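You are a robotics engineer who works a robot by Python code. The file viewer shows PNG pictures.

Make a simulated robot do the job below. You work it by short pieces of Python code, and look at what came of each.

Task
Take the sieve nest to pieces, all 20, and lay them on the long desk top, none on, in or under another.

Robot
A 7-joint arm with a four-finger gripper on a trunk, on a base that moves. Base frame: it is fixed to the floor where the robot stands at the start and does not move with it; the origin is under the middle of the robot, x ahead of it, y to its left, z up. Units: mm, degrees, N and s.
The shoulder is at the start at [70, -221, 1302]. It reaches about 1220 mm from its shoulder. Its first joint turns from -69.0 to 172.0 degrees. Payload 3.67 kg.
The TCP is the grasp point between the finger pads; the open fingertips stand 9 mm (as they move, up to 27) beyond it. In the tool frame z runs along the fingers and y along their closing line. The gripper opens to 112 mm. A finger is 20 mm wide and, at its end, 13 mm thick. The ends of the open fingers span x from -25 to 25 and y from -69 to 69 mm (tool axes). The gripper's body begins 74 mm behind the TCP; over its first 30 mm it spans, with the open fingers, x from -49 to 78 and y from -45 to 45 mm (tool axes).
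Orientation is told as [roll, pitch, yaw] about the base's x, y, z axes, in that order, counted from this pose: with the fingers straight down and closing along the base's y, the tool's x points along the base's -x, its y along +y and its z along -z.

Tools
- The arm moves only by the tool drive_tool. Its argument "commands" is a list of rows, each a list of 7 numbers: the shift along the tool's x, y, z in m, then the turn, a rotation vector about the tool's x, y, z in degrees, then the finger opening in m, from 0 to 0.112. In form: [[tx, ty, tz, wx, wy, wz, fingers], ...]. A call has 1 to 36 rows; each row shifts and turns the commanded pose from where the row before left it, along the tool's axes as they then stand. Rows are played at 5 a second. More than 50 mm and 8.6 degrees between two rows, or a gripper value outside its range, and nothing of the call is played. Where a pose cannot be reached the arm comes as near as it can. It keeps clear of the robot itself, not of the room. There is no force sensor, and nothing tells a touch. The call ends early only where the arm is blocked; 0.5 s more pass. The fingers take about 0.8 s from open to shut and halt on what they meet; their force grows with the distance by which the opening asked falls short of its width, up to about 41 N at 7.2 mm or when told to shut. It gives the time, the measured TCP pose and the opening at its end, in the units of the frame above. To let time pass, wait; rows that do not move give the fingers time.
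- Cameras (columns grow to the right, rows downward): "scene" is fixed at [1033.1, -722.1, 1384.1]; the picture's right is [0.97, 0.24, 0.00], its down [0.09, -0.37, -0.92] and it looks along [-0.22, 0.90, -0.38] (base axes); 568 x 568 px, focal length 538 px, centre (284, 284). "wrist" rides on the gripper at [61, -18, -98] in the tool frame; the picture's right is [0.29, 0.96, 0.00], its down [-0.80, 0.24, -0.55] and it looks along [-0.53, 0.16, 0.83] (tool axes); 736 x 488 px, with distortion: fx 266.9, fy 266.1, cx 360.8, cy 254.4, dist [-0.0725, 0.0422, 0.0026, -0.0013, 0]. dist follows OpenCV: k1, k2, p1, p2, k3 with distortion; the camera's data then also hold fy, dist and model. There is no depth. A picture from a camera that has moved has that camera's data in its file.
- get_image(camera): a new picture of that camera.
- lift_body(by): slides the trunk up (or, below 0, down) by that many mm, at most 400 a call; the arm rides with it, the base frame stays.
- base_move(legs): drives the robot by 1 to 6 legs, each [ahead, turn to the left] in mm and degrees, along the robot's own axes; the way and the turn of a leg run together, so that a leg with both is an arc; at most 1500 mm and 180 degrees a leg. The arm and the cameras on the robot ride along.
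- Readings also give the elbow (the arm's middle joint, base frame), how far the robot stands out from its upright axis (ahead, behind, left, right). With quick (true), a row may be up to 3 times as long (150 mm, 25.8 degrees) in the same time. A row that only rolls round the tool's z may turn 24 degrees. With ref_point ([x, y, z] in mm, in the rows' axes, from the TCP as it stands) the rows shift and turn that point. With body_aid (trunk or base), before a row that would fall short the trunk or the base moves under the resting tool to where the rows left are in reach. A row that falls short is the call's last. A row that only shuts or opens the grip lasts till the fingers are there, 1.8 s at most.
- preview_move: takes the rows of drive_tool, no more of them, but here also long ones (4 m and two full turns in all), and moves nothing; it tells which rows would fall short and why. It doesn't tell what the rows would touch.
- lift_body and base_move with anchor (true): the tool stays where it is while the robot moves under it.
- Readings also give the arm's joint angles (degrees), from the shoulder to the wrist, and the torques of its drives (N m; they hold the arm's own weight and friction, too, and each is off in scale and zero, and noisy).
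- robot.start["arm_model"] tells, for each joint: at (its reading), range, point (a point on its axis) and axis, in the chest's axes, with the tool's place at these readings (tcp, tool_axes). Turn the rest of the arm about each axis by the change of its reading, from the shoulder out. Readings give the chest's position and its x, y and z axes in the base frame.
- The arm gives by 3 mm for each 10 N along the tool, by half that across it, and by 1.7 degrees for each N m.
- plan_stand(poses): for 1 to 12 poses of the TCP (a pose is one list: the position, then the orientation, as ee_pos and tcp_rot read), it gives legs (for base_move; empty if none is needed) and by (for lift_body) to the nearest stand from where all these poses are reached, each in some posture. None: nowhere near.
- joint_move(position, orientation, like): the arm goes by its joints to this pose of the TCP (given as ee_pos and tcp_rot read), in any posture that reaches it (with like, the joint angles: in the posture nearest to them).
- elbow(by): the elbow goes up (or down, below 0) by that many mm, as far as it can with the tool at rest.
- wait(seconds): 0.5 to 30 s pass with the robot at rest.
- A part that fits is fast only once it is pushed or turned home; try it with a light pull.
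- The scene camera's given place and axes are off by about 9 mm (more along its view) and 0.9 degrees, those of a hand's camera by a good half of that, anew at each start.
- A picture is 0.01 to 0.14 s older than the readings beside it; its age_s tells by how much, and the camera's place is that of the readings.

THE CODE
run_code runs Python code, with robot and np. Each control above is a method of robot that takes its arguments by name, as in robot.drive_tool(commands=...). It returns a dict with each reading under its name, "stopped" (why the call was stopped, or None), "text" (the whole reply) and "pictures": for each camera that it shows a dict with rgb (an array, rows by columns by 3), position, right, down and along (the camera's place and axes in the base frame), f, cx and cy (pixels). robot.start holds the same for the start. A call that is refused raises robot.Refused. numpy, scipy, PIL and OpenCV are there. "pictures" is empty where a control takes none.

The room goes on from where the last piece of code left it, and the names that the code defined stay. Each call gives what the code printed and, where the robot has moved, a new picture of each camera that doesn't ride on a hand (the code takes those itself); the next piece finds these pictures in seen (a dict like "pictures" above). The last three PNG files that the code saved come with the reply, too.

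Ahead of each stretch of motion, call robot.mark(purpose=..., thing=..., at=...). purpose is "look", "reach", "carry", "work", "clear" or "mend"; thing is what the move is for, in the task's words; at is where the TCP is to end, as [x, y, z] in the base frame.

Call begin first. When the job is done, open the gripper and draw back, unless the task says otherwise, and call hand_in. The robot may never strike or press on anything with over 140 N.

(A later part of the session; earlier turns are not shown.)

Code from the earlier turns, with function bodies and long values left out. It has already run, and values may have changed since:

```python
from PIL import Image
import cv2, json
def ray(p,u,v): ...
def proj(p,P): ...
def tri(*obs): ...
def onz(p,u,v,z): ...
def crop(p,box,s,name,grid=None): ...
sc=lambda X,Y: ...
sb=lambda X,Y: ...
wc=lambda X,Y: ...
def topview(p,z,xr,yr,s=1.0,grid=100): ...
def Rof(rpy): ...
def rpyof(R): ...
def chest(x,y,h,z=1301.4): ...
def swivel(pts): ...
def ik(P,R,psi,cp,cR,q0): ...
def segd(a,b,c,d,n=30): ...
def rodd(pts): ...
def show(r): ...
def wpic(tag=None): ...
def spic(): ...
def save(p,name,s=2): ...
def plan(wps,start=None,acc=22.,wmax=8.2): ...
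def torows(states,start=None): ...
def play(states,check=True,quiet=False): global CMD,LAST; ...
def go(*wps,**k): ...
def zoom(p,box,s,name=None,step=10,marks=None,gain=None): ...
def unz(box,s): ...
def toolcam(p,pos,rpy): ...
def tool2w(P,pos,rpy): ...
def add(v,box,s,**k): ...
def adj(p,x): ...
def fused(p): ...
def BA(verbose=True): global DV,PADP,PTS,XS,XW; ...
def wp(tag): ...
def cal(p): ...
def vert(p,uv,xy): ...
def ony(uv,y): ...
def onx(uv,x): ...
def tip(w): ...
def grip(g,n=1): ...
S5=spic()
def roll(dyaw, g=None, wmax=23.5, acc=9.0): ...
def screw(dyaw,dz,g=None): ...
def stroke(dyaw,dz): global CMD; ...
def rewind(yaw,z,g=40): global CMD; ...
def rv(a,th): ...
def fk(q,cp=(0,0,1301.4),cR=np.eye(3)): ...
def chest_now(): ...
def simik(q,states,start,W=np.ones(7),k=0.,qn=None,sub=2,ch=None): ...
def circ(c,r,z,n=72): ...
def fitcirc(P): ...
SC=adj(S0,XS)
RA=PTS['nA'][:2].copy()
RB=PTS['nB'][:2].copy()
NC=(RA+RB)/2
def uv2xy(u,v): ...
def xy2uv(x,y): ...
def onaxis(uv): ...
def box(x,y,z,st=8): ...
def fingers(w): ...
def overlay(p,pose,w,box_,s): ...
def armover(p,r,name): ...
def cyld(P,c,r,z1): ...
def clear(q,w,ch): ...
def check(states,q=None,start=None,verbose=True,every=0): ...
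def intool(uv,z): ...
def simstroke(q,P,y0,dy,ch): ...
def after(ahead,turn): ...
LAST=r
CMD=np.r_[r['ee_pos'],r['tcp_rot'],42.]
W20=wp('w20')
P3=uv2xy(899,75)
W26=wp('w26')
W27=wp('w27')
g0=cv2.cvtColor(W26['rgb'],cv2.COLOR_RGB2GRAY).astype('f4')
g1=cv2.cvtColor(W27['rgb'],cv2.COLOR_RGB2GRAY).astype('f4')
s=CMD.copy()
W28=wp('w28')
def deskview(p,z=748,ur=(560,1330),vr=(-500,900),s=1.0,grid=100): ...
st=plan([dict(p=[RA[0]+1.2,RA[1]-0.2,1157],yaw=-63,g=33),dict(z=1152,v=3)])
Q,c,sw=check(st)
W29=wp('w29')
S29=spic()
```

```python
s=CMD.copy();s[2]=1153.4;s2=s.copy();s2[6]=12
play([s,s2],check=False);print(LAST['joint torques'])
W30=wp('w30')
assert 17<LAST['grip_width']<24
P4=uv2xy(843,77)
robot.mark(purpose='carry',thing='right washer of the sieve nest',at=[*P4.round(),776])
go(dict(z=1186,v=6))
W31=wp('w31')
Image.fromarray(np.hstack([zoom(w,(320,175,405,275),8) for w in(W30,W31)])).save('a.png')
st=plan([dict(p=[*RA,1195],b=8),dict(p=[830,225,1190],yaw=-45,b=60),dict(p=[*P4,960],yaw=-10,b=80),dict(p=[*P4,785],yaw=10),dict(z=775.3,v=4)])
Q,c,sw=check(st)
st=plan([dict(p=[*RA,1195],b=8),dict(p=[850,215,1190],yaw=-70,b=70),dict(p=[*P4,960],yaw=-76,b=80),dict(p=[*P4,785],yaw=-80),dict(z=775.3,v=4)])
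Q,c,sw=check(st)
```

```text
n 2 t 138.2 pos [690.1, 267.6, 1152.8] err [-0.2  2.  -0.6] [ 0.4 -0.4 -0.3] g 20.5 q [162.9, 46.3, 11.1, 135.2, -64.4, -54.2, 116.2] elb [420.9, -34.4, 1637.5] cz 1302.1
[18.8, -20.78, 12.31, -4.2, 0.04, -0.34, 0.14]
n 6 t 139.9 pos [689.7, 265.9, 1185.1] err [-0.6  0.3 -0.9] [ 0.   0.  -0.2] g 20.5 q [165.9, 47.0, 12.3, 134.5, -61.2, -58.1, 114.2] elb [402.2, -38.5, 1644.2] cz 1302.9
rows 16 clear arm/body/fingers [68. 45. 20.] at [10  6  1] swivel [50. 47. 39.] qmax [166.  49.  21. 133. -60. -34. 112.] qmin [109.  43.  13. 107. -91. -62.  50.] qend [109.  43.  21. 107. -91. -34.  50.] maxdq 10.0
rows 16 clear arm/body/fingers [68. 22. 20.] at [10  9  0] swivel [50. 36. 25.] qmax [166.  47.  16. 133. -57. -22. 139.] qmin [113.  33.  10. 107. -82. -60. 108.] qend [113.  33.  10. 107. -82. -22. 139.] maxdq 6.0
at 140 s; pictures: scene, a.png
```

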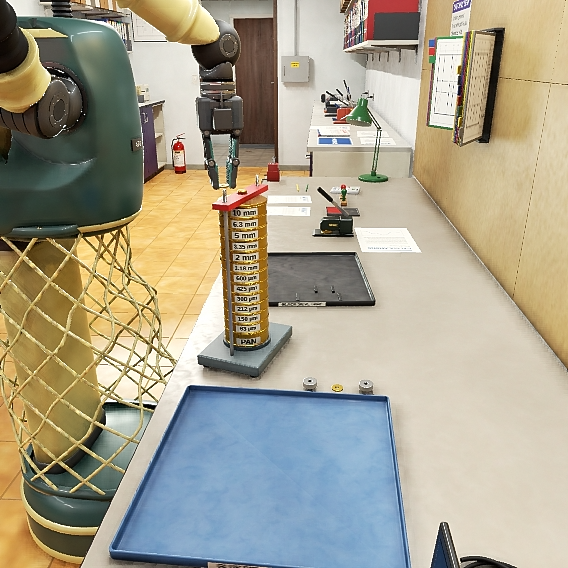

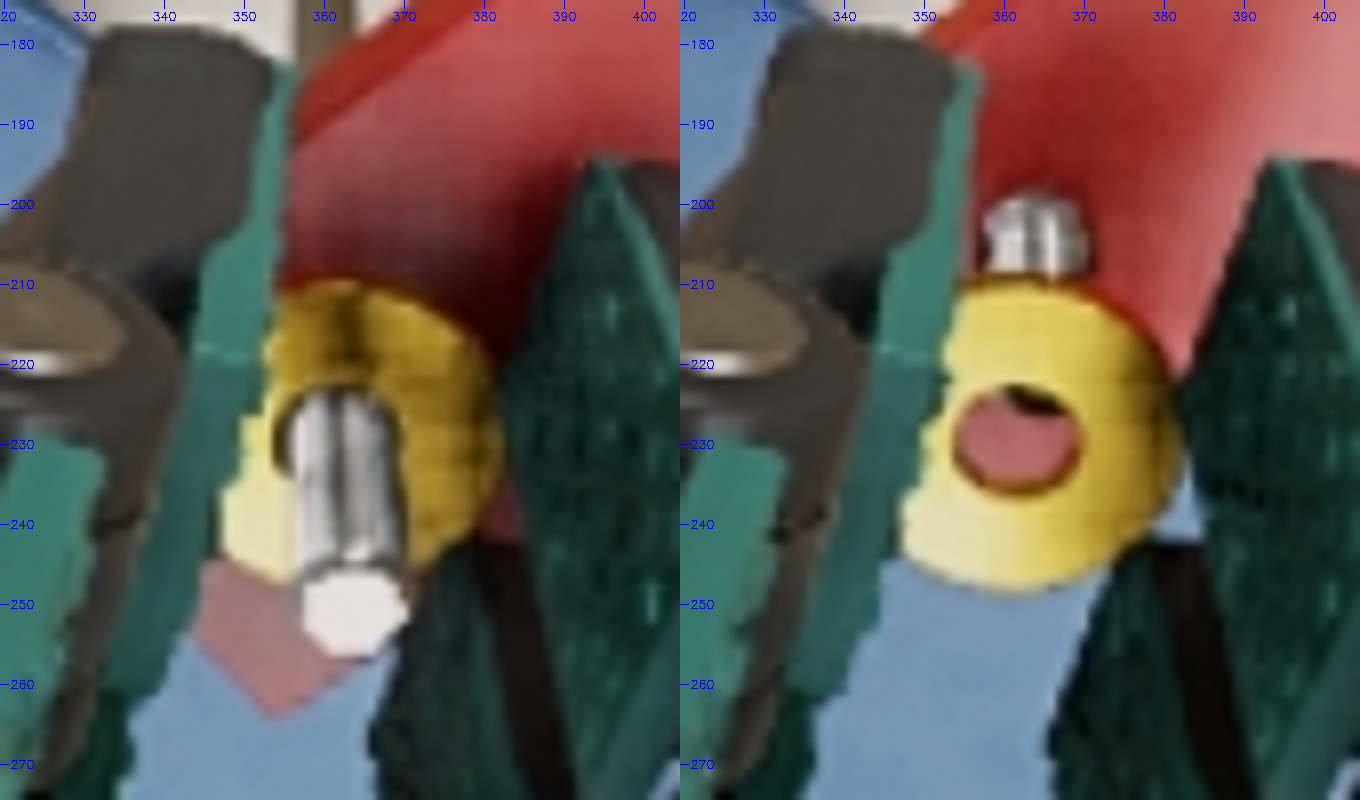

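```python
st=plan([dict(p=[*RA,1195],b=8),dict(p=[840,220,1190],yaw=-30,b=60),dict(p=[*P4,960],yaw=10,b=80),dict(p=[*P4,785],yaw=10),dict(z=775.3,v=4)])
Q,c,sw=check(st);assert c[:,:2].min()>30
play(st);print(LAST['joint torques'])
W32=wp('w32');save(W32,'a.png')
```

```text
rows 18 clear arm/body/fingers [68. 61. 20.] at [17  8  1] swivel [50. 50. 40.] qmax [166.  51.  23. 133. -60. -35. 112.] qmin [108.  44.  13. 107. -92. -64.  45.] qend [108.  44.  23. 107. -92. -35.  50.] maxdq 10.0
n 18 t 143.7 pos [815.5, 222.1, 778.0] err [-1.3 -0.1  2.7] [-0.3  0.  -0.1] g 11.6 q [108.7, 43.8, 22.3, 107.3, -91.7, -34.6, 50.9] elb [649.0, 8.8, 1394.5] cz 1302.1
[35.32, -8.27, 11.63, -1.2, 0.04, 0.12, 0.06]
at 144 s; pictures: scene, a.png
```

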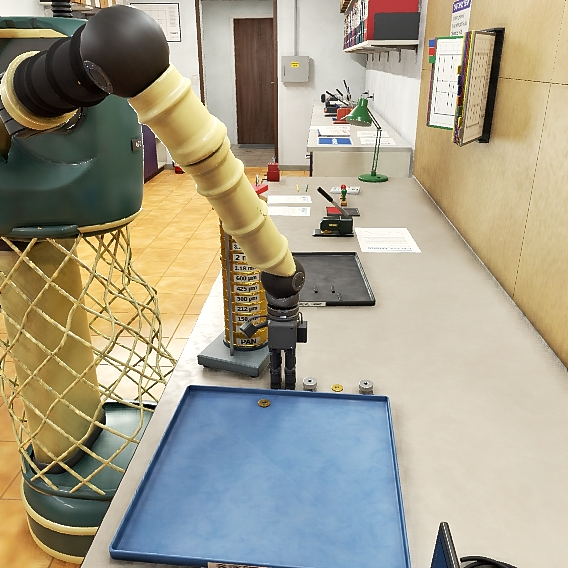

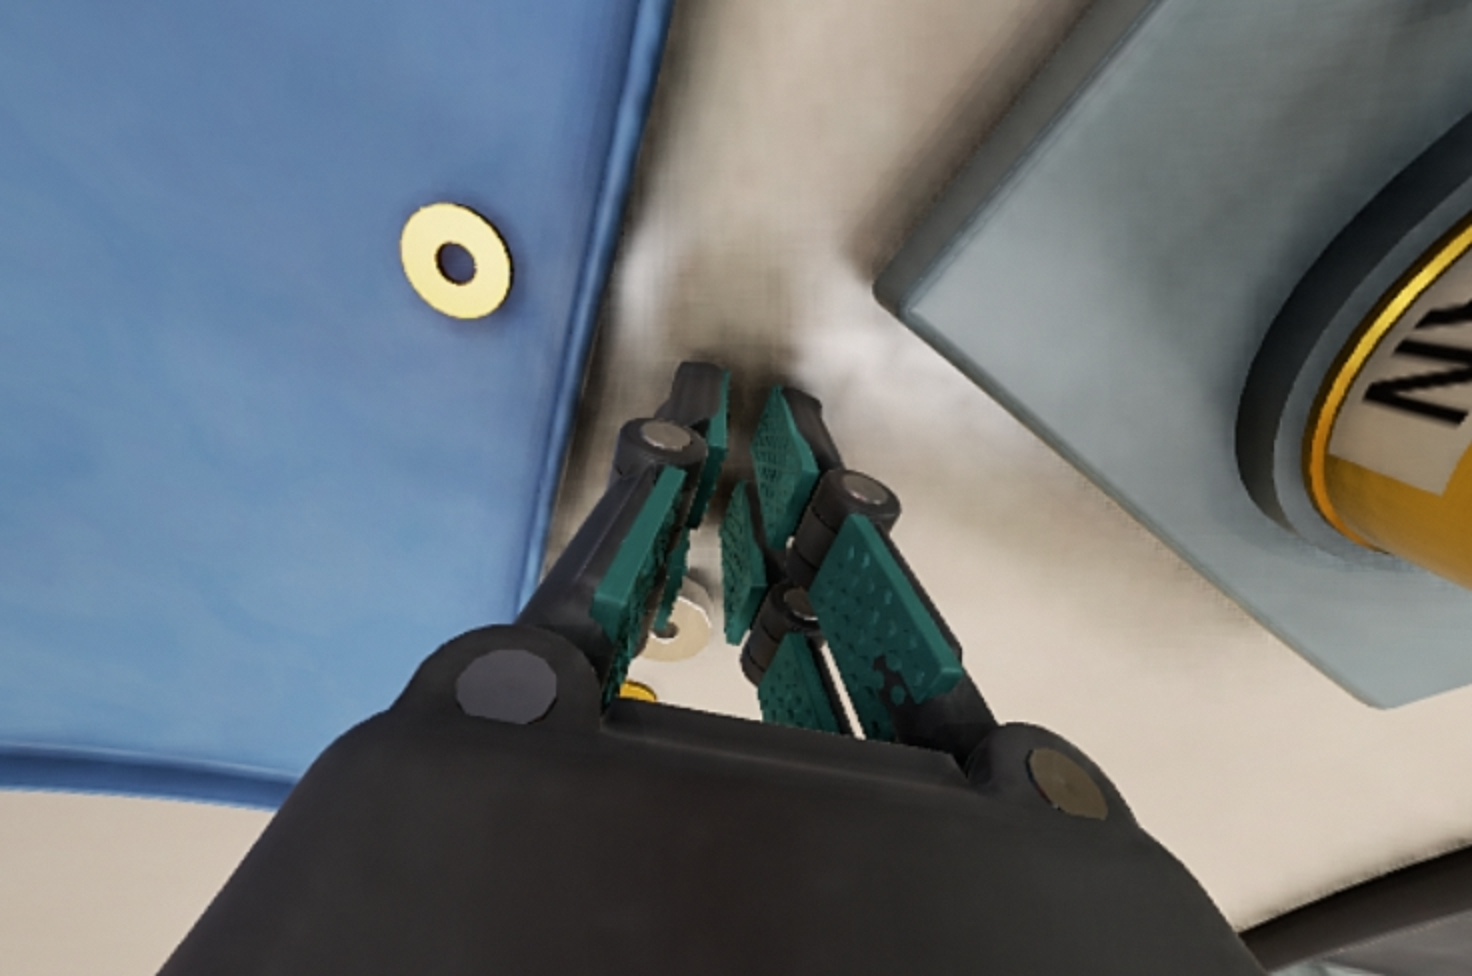

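```python
S32=spic();zoom(S32,(245,385,290,420),20,'a.png');zoom(W32,(180,80,320,190),7,'b.png')
c=cal(W32)
print(tri((c,228,130.3),(SC,264,403.2)))
rgb=W32['rgb'].astype(int);m=((rgb[...,0]>200)&(rgb[...,2]<190)&(rgb[...,0]-rgb[...,2]>40));m[:90]=0;m[170:]=0;m[:,:190]=0;m[:,265:]=0
cn=max(cv2.findContours(m.astype('u1'),cv2.RETR_EXTERNAL,cv2.CHAIN_APPROX_NONE)[0],key=len)[:,0]
for z in(750,752,754,756):
    P=np.array([onz(c,u,v,z) for u,v in cn]);print(z,fitcirc(P),xy2uv(*fitcirc(P)[0][:2]).round(1))
print('tray edge',[xy2uv(*onz(c,*a,760)[:2]).round(0) for a in[(301,110),(288,170),(275,230)]])
```

```text
(array([795.3, 143.4, 750.3]), [0.9, 0.9])
750 (array([796.8, 143.4,  12.1]), np.float64(0.3)) [809.6   2.9]
752 (array([796.2, 144.1,  11.9]), np.float64(0.3)) [809.1   3.7]
754 (array([795.5, 144.8,  11.7]), np.float64(0.3)) [808.6   4.5]
756 (array([794.9, 145.6,  11.5]), np.float64(0.4)) [808.1   5.4]
tray edge [array([790.,  36.]), array([817.,  35.]), array([850.,  33.])]
at 144 s; pictures: a.png, b.png
```

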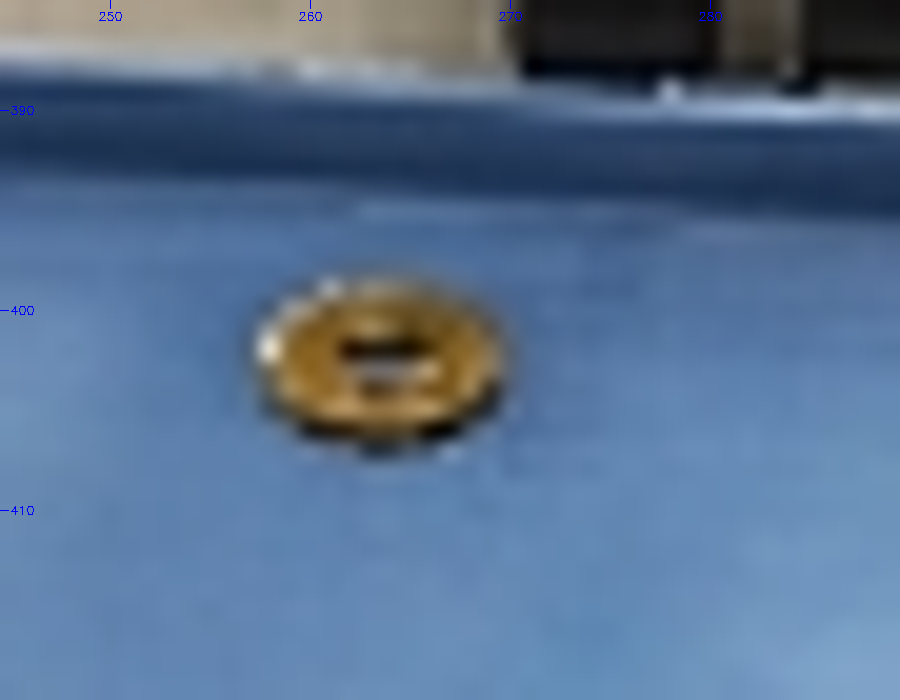

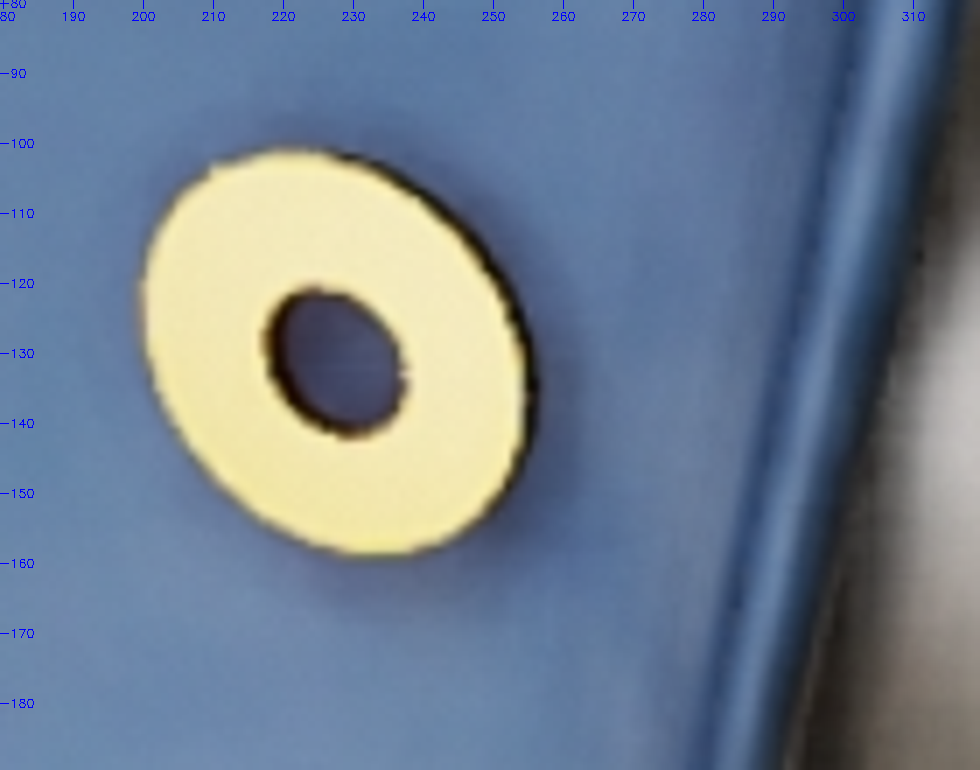

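```python
PW=np.array([796.0,144.0]);H=uv2xy(*(xy2uv(*PW)+[0,-14]))
robot.mark(purpose='mend',thing='right washer of the sieve nest',at=[*H.round(),778])
st=plan([dict(p=[*P4,808],yaw=15,v=20,b=12),dict(p=[*H,812],yaw=92,g=33,b=12),dict(p=[*H,795],yaw=100,v=15)])
Q,c,sw=check(st);assert c[:,:2].min()>30
play(st)
W33=wp('w33');zoom(W33,(280,170,440,310),7,'a.png',marks=proj(cal(W33),circ(PW,12,752,24)))
```

```text
rows 14 clear arm/body/fingers [68. 61. 88.] at [0 0 2] swivel [40. 42. 41.] qmax [116.  54.  22. 109. -89. -35.  48.] qmin [110.  44.  17. 108. -91. -38. -51.] qend [114.  53.  18. 108. -90. -36. -51.] maxdq 9.0
n 14 t 147.0 pos [797.4, 129.4, 794.3] err [-1.  -0.8 -0.7] [ 0.  -0.2  0.1] g 32.6 q [114.6, 53.3, 17.0, 107.8, -90.3, -35.6, -50.4] elb [587.2, -62.9, 1403.0] cz 1303.5
at 147 s; pictures: scene, a.png
```

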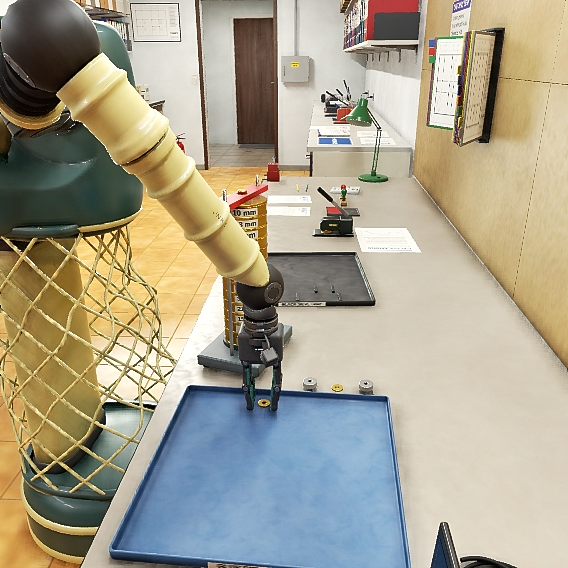

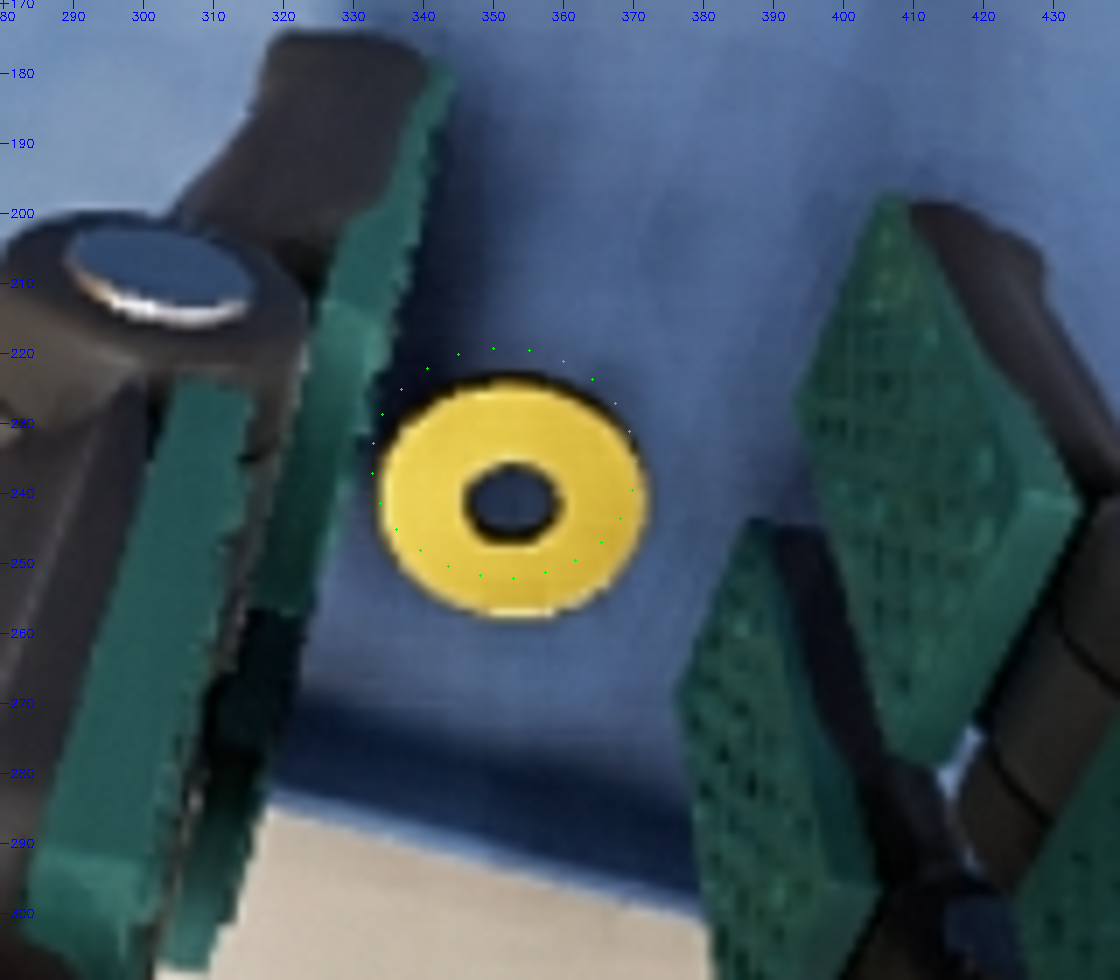

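```python
X,res=tri((cal(W32),228,130.7),(cal(W33),352.7,240.8));print(X,res)
for z in(752,754,756): print(z,intool((352.7,240.8),794.3-z).round(1),np.linalg.norm(intool((333.3,240.8),794.3-z)-intool((372,240.8),794.3-z)).round(1))
print('wall',intool((350,276),794.3-751).round(1),intool((350,291),794.3-760).round(1))
```

```text
[794.7 145.2 754.8] [0.2, 0.2]
752 [-17.5  -0.4  42.3] 24.8
754 [-16.3  -0.7  40.3] 24.5
756 [-15.2  -1.   38.3] 24.1
wall [-46.2   5.7  43.3] [-52.    7.6  34.3]
at 147 s; pictures: none, as the robot has not moved
```

```python
H=CMD[:2]+uv2xy(0,1.5)
go(dict(p=[*H,785],v=10),dict(z=779,v=3));print(LAST['joint torques'])
grip(14)
W34=wp('w34');print(LAST['joint torques'])
Image.fromarray(zoom(W34,(300,185,420,305),7)).save('a.png')
```

```text
n 4 t 148.1 pos [798.3, 130.1, 781.2] err [ 0.1 -1.6  2.2] [ 0.  -0.1  0.1] g 33.1 q [112.8, 52.3, 17.3, 106.8, -90.2, -34.5, -50.0] elb [596.8, -54.5, 1397.5] cz 1303.2
[31.12, -12.65, 13.68, -0.03, 0.15, 0.84, 0.2]
n 1 t 148.9 pos [798.1, 131.2, 781.0] err [-0.1 -0.5  2. ] [ 0.  -0.1  0.1] g 22.4 q [112.8, 52.3, 17.3, 106.8, -90.2, -34.5, -50.0] elb [598.0, -51.2, 1398.0] cz 1303.0
[30.19, -11.37, 11.56, 0.77, 0.33, 0.23, 0.08]
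at 149 s; pictures: scene, a.png
```

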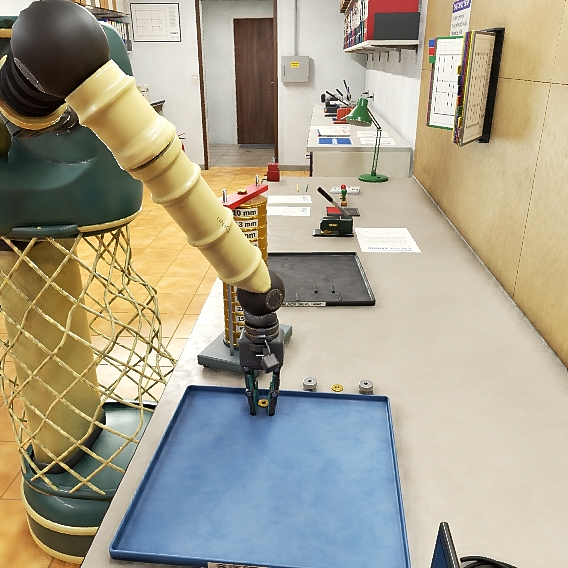

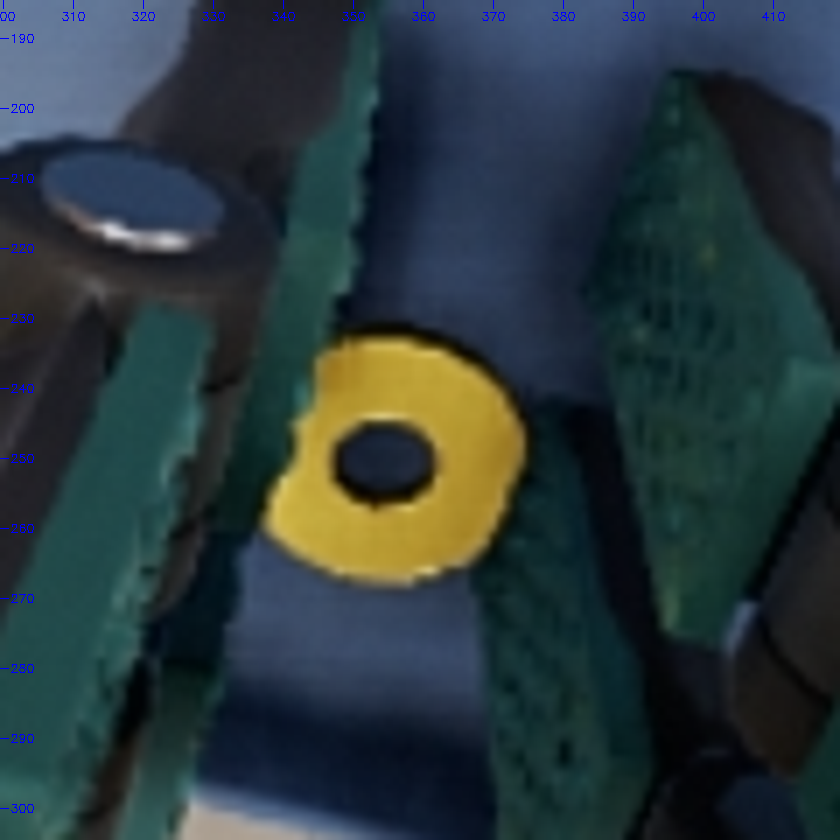

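```python
H4=uv2xy(842,75)
robot.mark(purpose='mend',thing='right washer of the sieve nest',at=[*H4.round(),776])
st=plan([dict(z=804,v=10,b=10),dict(p=[*H4,804],v=22,b=12),dict(z=783,v=10),dict(z=775.5,v=3)],acc=10)
Q,c,sw=check(st);play(st);print(LAST['joint torques'])
W35=wp('w35');Image.fromarray(zoom(W35,(300,185,420,305),7)).save('a.png')
```

```text
rows 12 clear arm/body/fingers [69. 65. 86.] at [11  9  9] swivel [40. 41. 39.] qmax [116.  53.  22. 109. -89. -34. -40.] qmin [109.  44.  17. 107. -91. -36. -51.] qend [109.  44.  22. 107. -91. -34. -40.] maxdq 2.0
n 12 t 151.5 pos [815.0, 218.9, 777.8] err [-1.2 -1.2  2.3] [ 0.1 -0.1  0.1] g 22.4 q [109.0, 44.2, 22.2, 107.4, -91.3, -34.5, -40.1] elb [650.3, 1.3, 1395.2] cz 1301.4
[34.46, -8.16, 11.86, 0.35, 0.14, 0.16, 0.12]
at 152 s; pictures: scene, a.png
```

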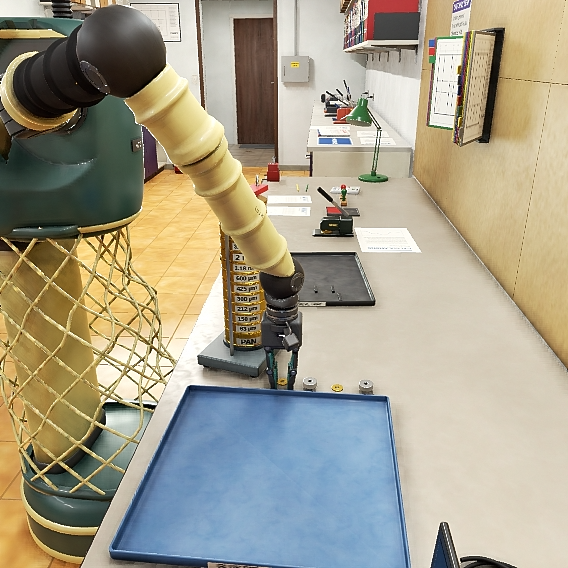

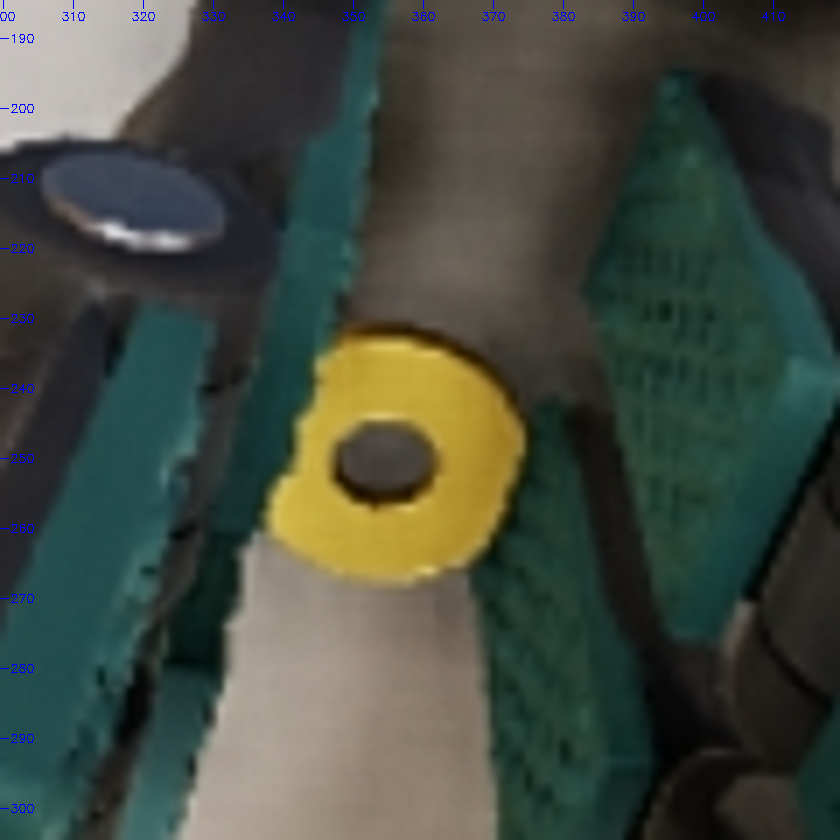

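```python
robot.mark(purpose='clear',thing='right washer of the sieve nest',at=[*H4.round(),830])
s=CMD.copy();s[6]=33;s[2]=776.5;play([s,s],check=False)
robot.mark(purpose='reach',thing='clamp bar of the sieve nest',at=[*NC.round(),1145])
st=plan([dict(p=[*H4,800],v=20),dict(p=[*H4,900],b=70),dict(p=[830,290,1190],yaw=86,g=50,b=80),dict(p=[*NC,1192],yaw=81.7,b=12),dict(p=[*NC,1175],v=12)])
Q,c,sw=check(st)
assert c[:,:2].min()>30 and Q[:,0].max()<166
play(st)
W36=wp('w36')
bd=(RB-RA)/np.linalg.norm(RB-RA);bn=np.array([bd[1],-bd[0]])
BARP=np.array([[*(NC+bd*a+bn*b),1124.5] for a in np.linspace(-97.5,97.5,14) for b in(-17.7,17.7)])
zoom(W36,(250,20,480,370),4,'a.png',marks=proj(cal(W36),np.vstack([BARP,circ(NC,9.5,1132,16),circ(NC,52,1114,36),circ(RA,3,1150,8)])))
```

```text
n 2 t 152.2 pos [815.0, 218.8, 777.9] err [-1.2 -1.3  1.4] [0.  0.  0.2] g 33.2 q [109.1, 44.2, 22.1, 107.5, -91.3, -34.5, -40.1] elb [643.1, 4.2, 1394.2] cz 1301.2
rows 14 clear arm/body/fingers [59. 45. 45.] at [ 5  6 11] swivel [40. 52. 52.] qmax [154.  49.  29. 134. -62. -35. -19.] qmin [110.  44.  22. 108. -91. -64. -44.] qend [153.  45.  28. 134. -63. -60. -19.] maxdq 6.0
n 14 t 155.5 pos [699.5, 343.1, 1174.8] err [-0.8 -0.2 -0.2] [-0.1 -0.1  0. ] g 49.1 q [153.0, 45.3, 28.3, 133.9, -63.9, -59.5, -18.7] elb [475.5, -15.8, 1625.3] cz 1302.8
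at 155 s; pictures: scene, a.png
```

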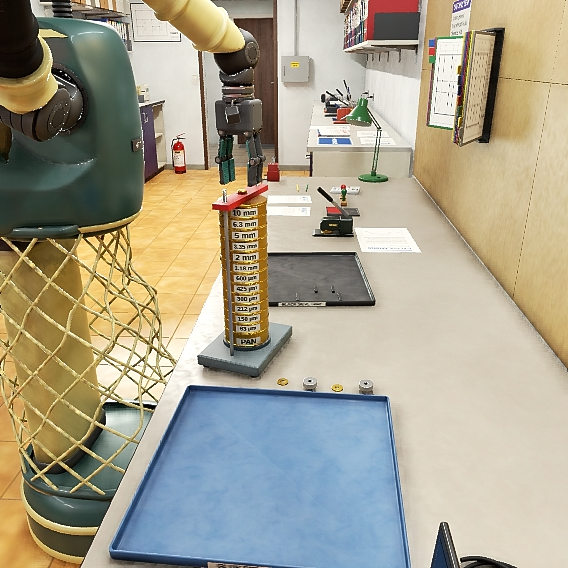

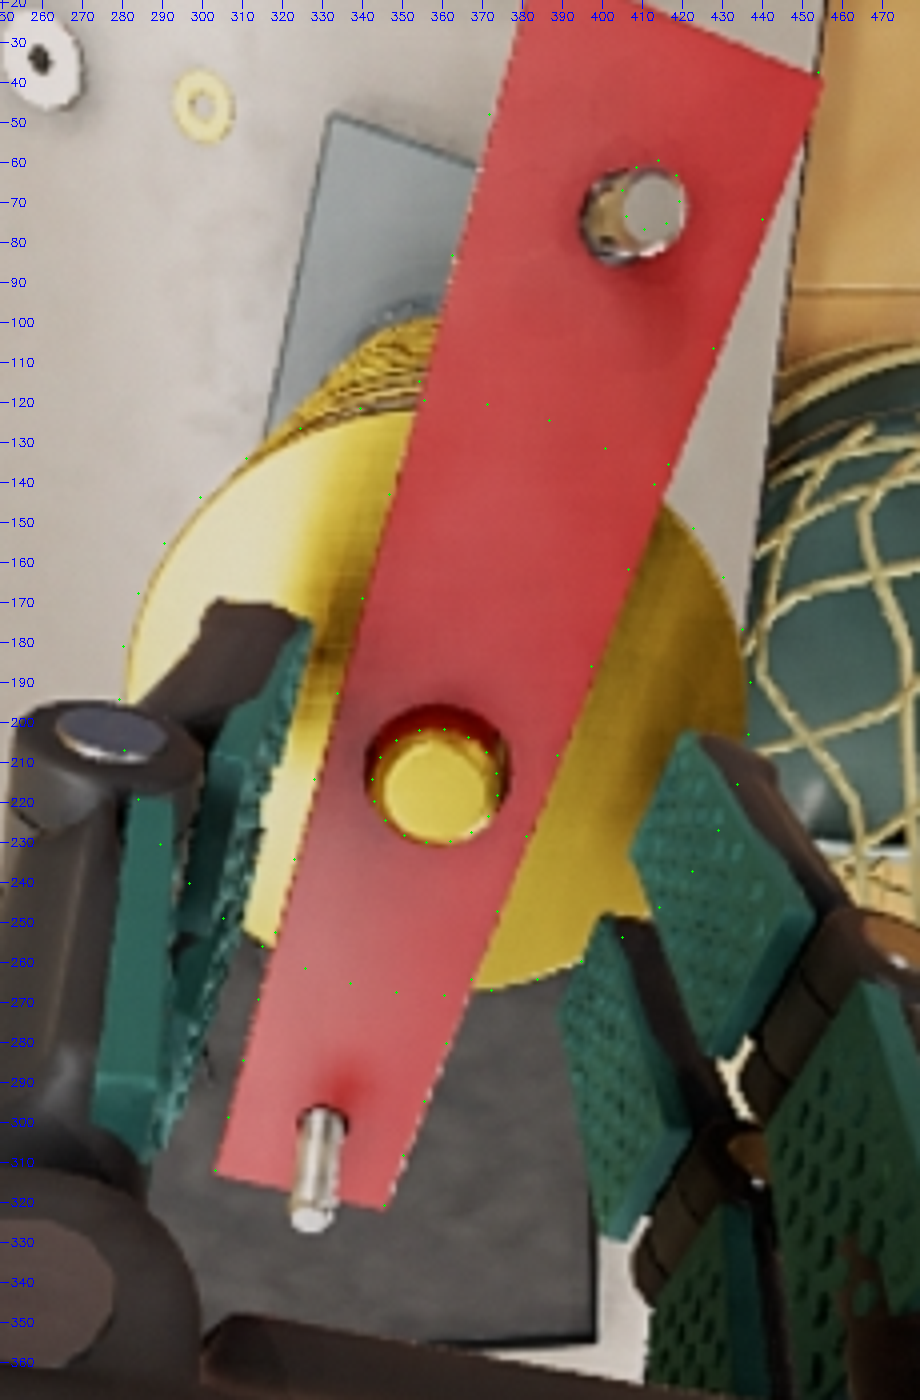

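```python
go(dict(p=[NC[0]+0.3,NC[1],1144.5],v=10))
grip(20);print(LAST['joint torques'])
W37=wp('w37')
assert 31<LAST['grip_width']<38
PB=uv2xy(1090,-205)
robot.mark(purpose='carry',thing='clamp bar of the sieve nest',at=[*PB.round(),778])
go(dict(z=1158,v=5));print(LAST['joint torques'])
W38=wp('w38');S38=spic()
Image.fromarray(np.hstack([zoom(w,(260,20,480,370),3) for w in(W37,W38)])).save('a.png')
zoom(S38,(200,150,290,225),11,'b.png',gain=0.8)
```

```text
n 4 t 156.6 pos [699.2, 342.2, 1143.2] err [-1.4 -1.1 -1.3] [0.  0.  0.1] g 49.1 q [150.2, 44.7, 27.0, 134.5, -67.4, -56.6, -16.9] elb [492.4, -13.6, 1616.2] cz 1303.1
n 1 t 157.2 pos [700.2, 342.6, 1142.5] err [-0.4 -0.7 -2. ] [-0.  -0.1 -0. ] g 36.0 q [150.1, 44.7, 27.0, 134.5, -67.5, -56.5, -16.8] elb [496.0, -9.8, 1618.9] cz 1303.1
[25.75, -16.48, 14.28, -5.3, 0.53, 0.07, 0.19]
n 3 t 158.1 pos [699.3, 343.5, 1154.8] err [-1.3  0.2 -3.2] [-0.  -0.1 -0. ] g 36.0 q [151.5, 45.0, 27.3, 134.3, -65.9, -57.7, -17.8] elb [487.0, -9.5, 1620.9] cz 1303.1
[27.57, -17.39, 15.94, -5.18, 0.69, -0.23, 0.06]
at 158 s; pictures: scene, a.png, b.png
```

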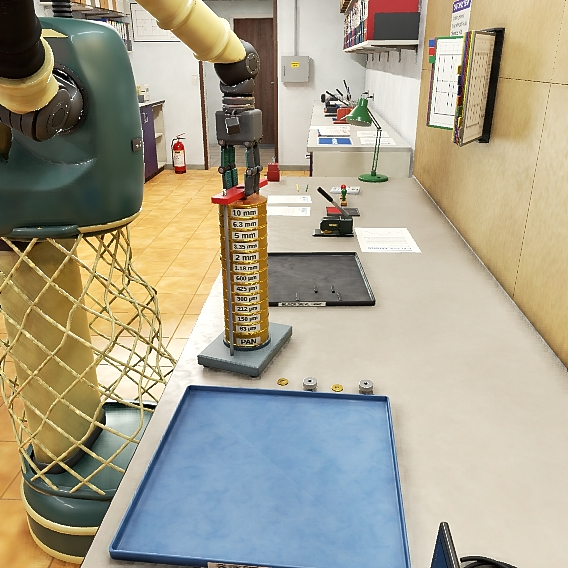

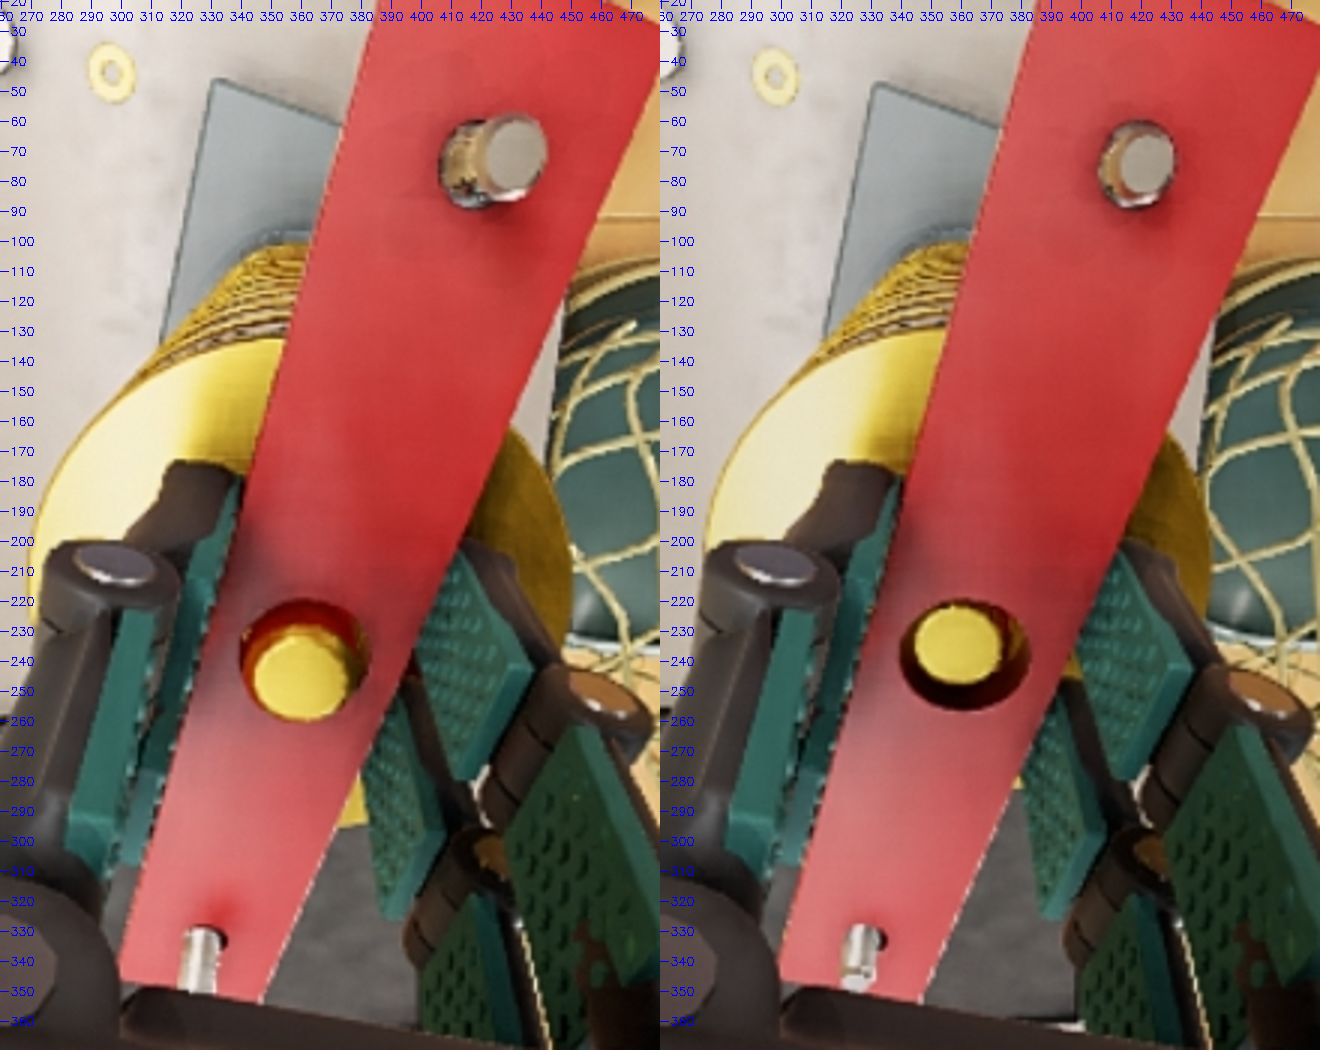

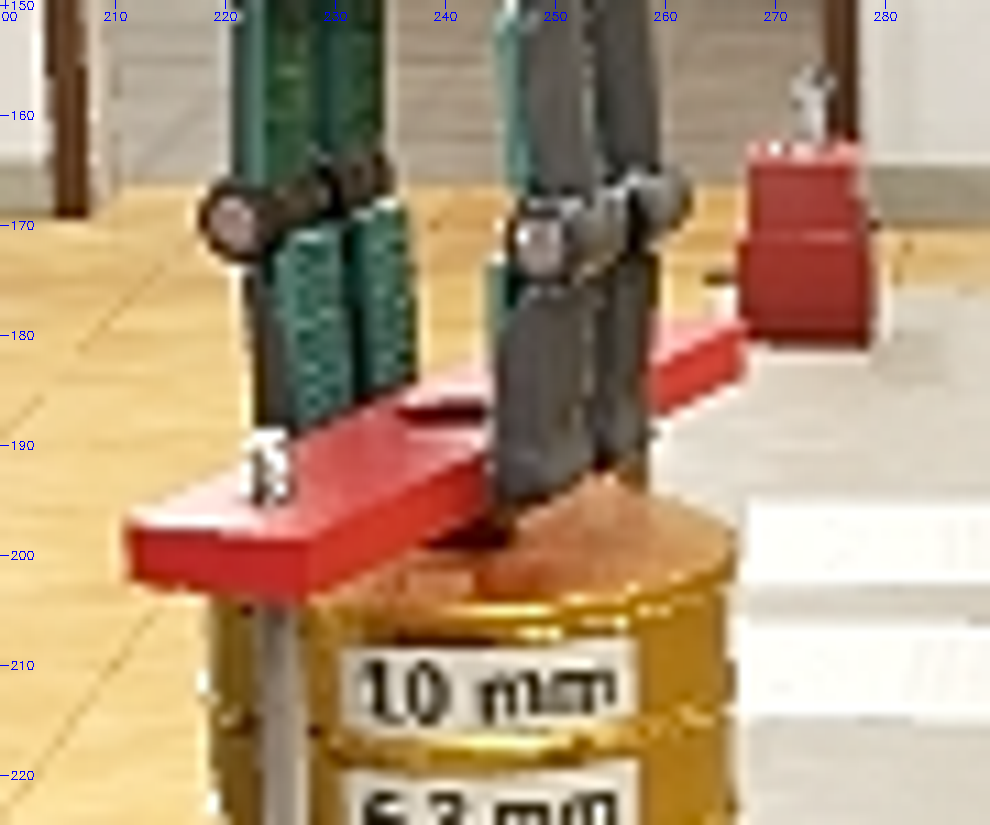

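```python
CMD[:3]+=[-0.8,-0.2,-1.0]
st=plan([dict(p=[NC[0]+0.5,NC[1],1186],v=7),dict(z=1200,v=15,b=10),dict(p=[900,240,1190],yaw=90,v=42,b=100),dict(p=[*PB,930],yaw=97.5,v=42,b=80),dict(p=[*PB,800],v=40)],acc=16)
Q,c,sw=check(st);assert c[:,:2].min()>30 and Q[:,0].max()<166
play(st)
W39=wp('w39');save(W39,'a.png');S39=spic()
```

```text
rows 25 clear arm/body/fingers [128.  99.  48.] at [0 0 5] swivel [52. 54. 42.] qmax [155.  48.  42. 134. -49. -58. -18.] qmin [  87.   39.   28.   40.  -65.  -67. -103.] qend [  87.   39.   42.   40.  -49.  -59. -103.] maxdq 7.0
n 25 t 164.2 pos [1110.4, -11.9, 803.3] err [1.4 0.7 3.3] [-0.2 -0.2 -0.3] g 36.0 q [86.5, 38.9, 43.5, 39.7, -50.4, -58.6, -101.9] elb [691.8, 52.7, 1254.6] cz 1305.3
at 164 s; pictures: scene, a.png
```

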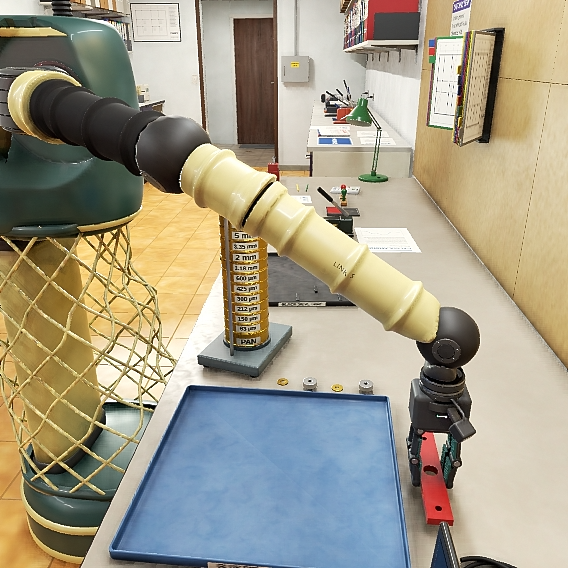

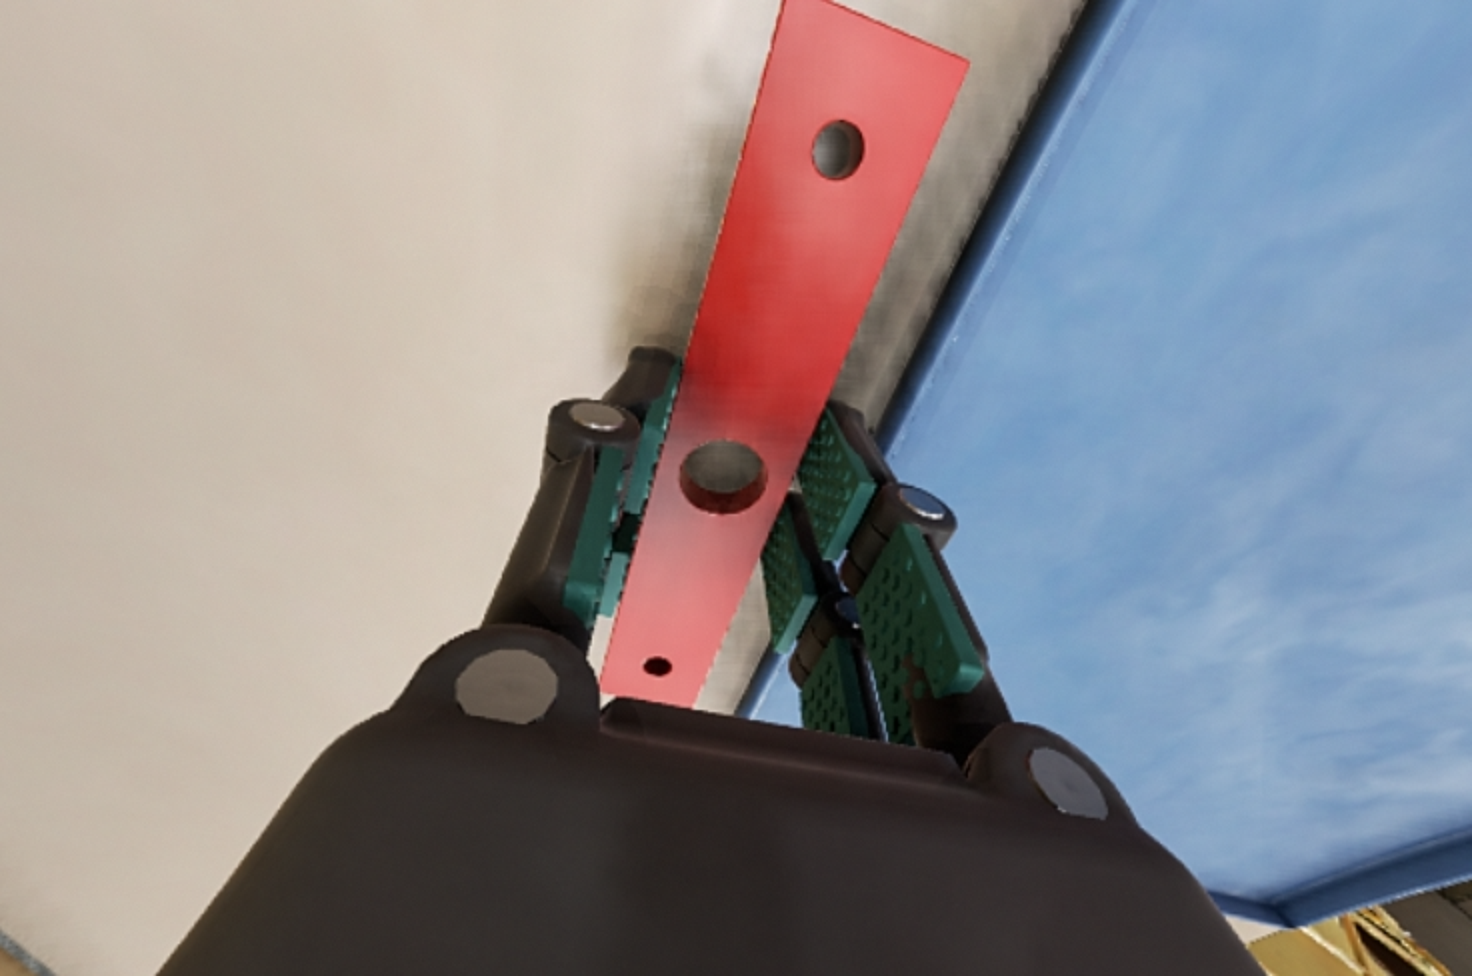

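```python
print([intool(a,803-760).round(1) for a in[(545,0),(470,145),(437,225)]]);print(LAST['joint torques'])
go(dict(z=782,v=15),dict(z=774.5,v=3));print(LAST['joint torques'])
W40=wp('w40');S40=spic();zoom(S40,(390,430,480,568),7,'a.png')
```

```text
[array([117.2,  44.7,  43. ]), array([57.5, 43.5, 43. ]), array([ 8.3, 47.1, 43. ])]
[54.21, 1.93, 11.37, -9.89, 0.23, 0.05, 0.13]
n 5 t 165.5 pos [1110.1, -12.9, 777.4] err [ 1.1 -0.3  2.9] [-0.1 -0.2 -0.3] g 36.0 q [83.3, 37.5, 44.2, 35.9, -48.8, -58.4, -103.8] elb [690.7, 63.7, 1229.0] cz 1305.4
[51.53, 1.65, 10.1, -7.22, 0.39, 0.18, 0.36]
at 166 s; pictures: scene, a.png
```

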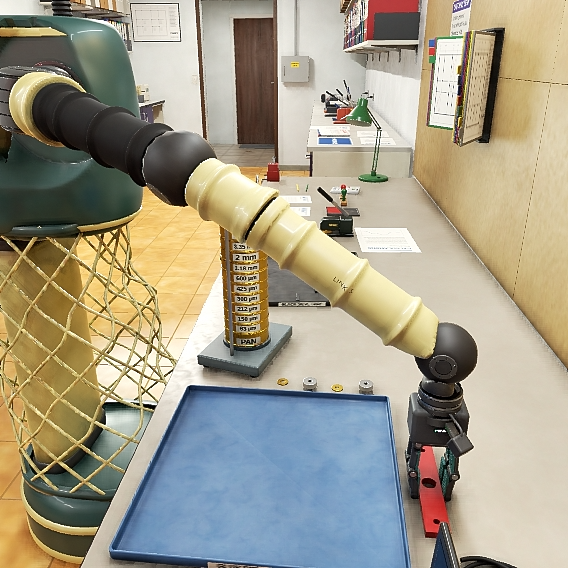

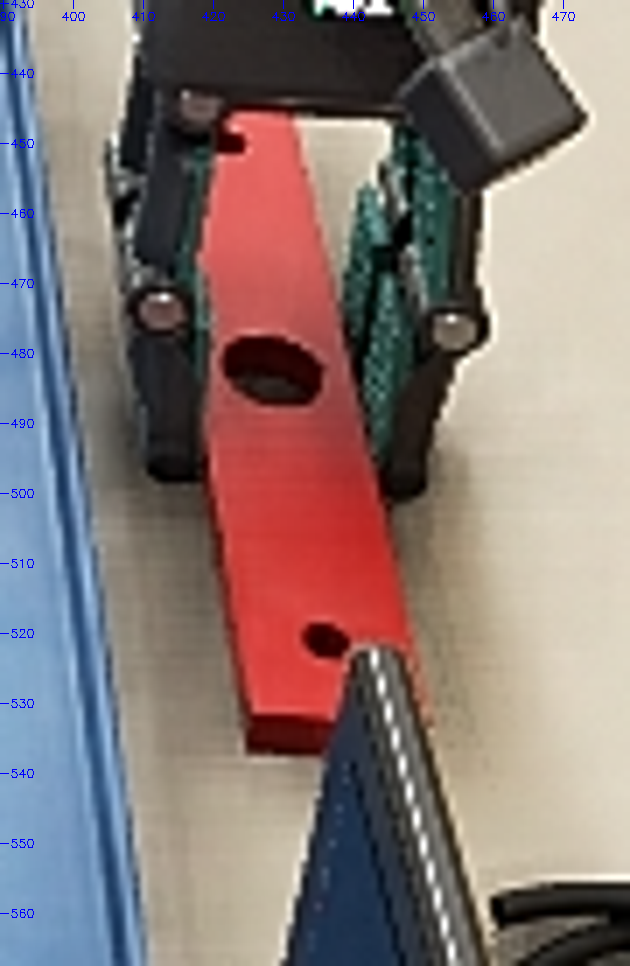

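```python
robot.mark(purpose='clear',thing='clamp bar of the sieve nest',at=[*PB.round(),830])
s=CMD.copy();s[6]=45;play([s,s],check=False)
robot.mark(purpose='reach',thing='lid of the sieve nest',at=[*NC.round(),1146])
st=plan([dict(p=[*PB,805],v=20),dict(p=[*PB,900],b=70),dict(p=[860,280,1190],yaw=50,g=36,b=110),dict(p=[*NC,1190],yaw=30,b=12),dict(p=[*NC,1172],v=12)])
Q,c,sw=check(st)
assert c[:,:2].min()>30 and Q[:,0].max()<166
PL=uv2xy(1143,645)
st2=plan([dict(z=1146),dict(z=1195,b=10),dict(p=[880,500,1180],yaw=30,b=110),dict(p=[*PL,900],yaw=30,b=70),dict(p=[*PL,786])],start=st[-1])
check(st2,Q[-1],st[-1])
play(st)
W41=wp('w41');S41=spic()
zoom(W41,(260,100,470,310),5,'a.png',marks=proj(cal(W41),np.vstack([circ(NC,9.5,1132,16),circ(NC,51,1114,36),circ(RA,3,1150,8),circ(RB,3,1150,8)])))
zoom(S41,(200,150,290,225),11,'b.png',gain=0.8)
```

```text
n 2 t 166.5 pos [1109.4, -12.2, 777.3] err [0.4 0.4 2.8] [0.  0.  0.1] g 44.7 q [83.2, 37.3, 44.2, 35.8, -48.7, -58.5, -104.2] elb [692.2, 65.6, 1227.9] cz 1305.3
rows 19 clear arm/body/fingers [136. 100.  34.] at [18 18 18] swivel [43. 49. 41.] qmax [158.  47.  44. 134. -49. -50.  27.] qmin [  85.   37.   20.   38.  -62.  -61. -103.] qend [158.  37.  20. 134. -57. -50.  27.] maxdq 10.0
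rows 20 clear arm/body/fingers [81. 88. 20.] at [19  0  3] swivel [41. 34. 40.] qmax [157.  36.  39. 134. -45. -49.  28.] qmin [ 87. -17.  19.  39. -59. -58.  19.] qend [ 87. -17.  36.  39. -46. -57.  19.] maxdq 8.0
n 19 t 171.5 pos [700.3, 342.4, 1170.4] err [-0.  -0.9 -1.6] [0.1 0.1 0.1] g 35.4 q [158.5, 35.2, 18.5, 133.7, -55.7, -49.2, 25.3] elb [463.9, 50.0, 1690.5] cz 1302.7
at 172 s; pictures: scene, a.png, b.png
```

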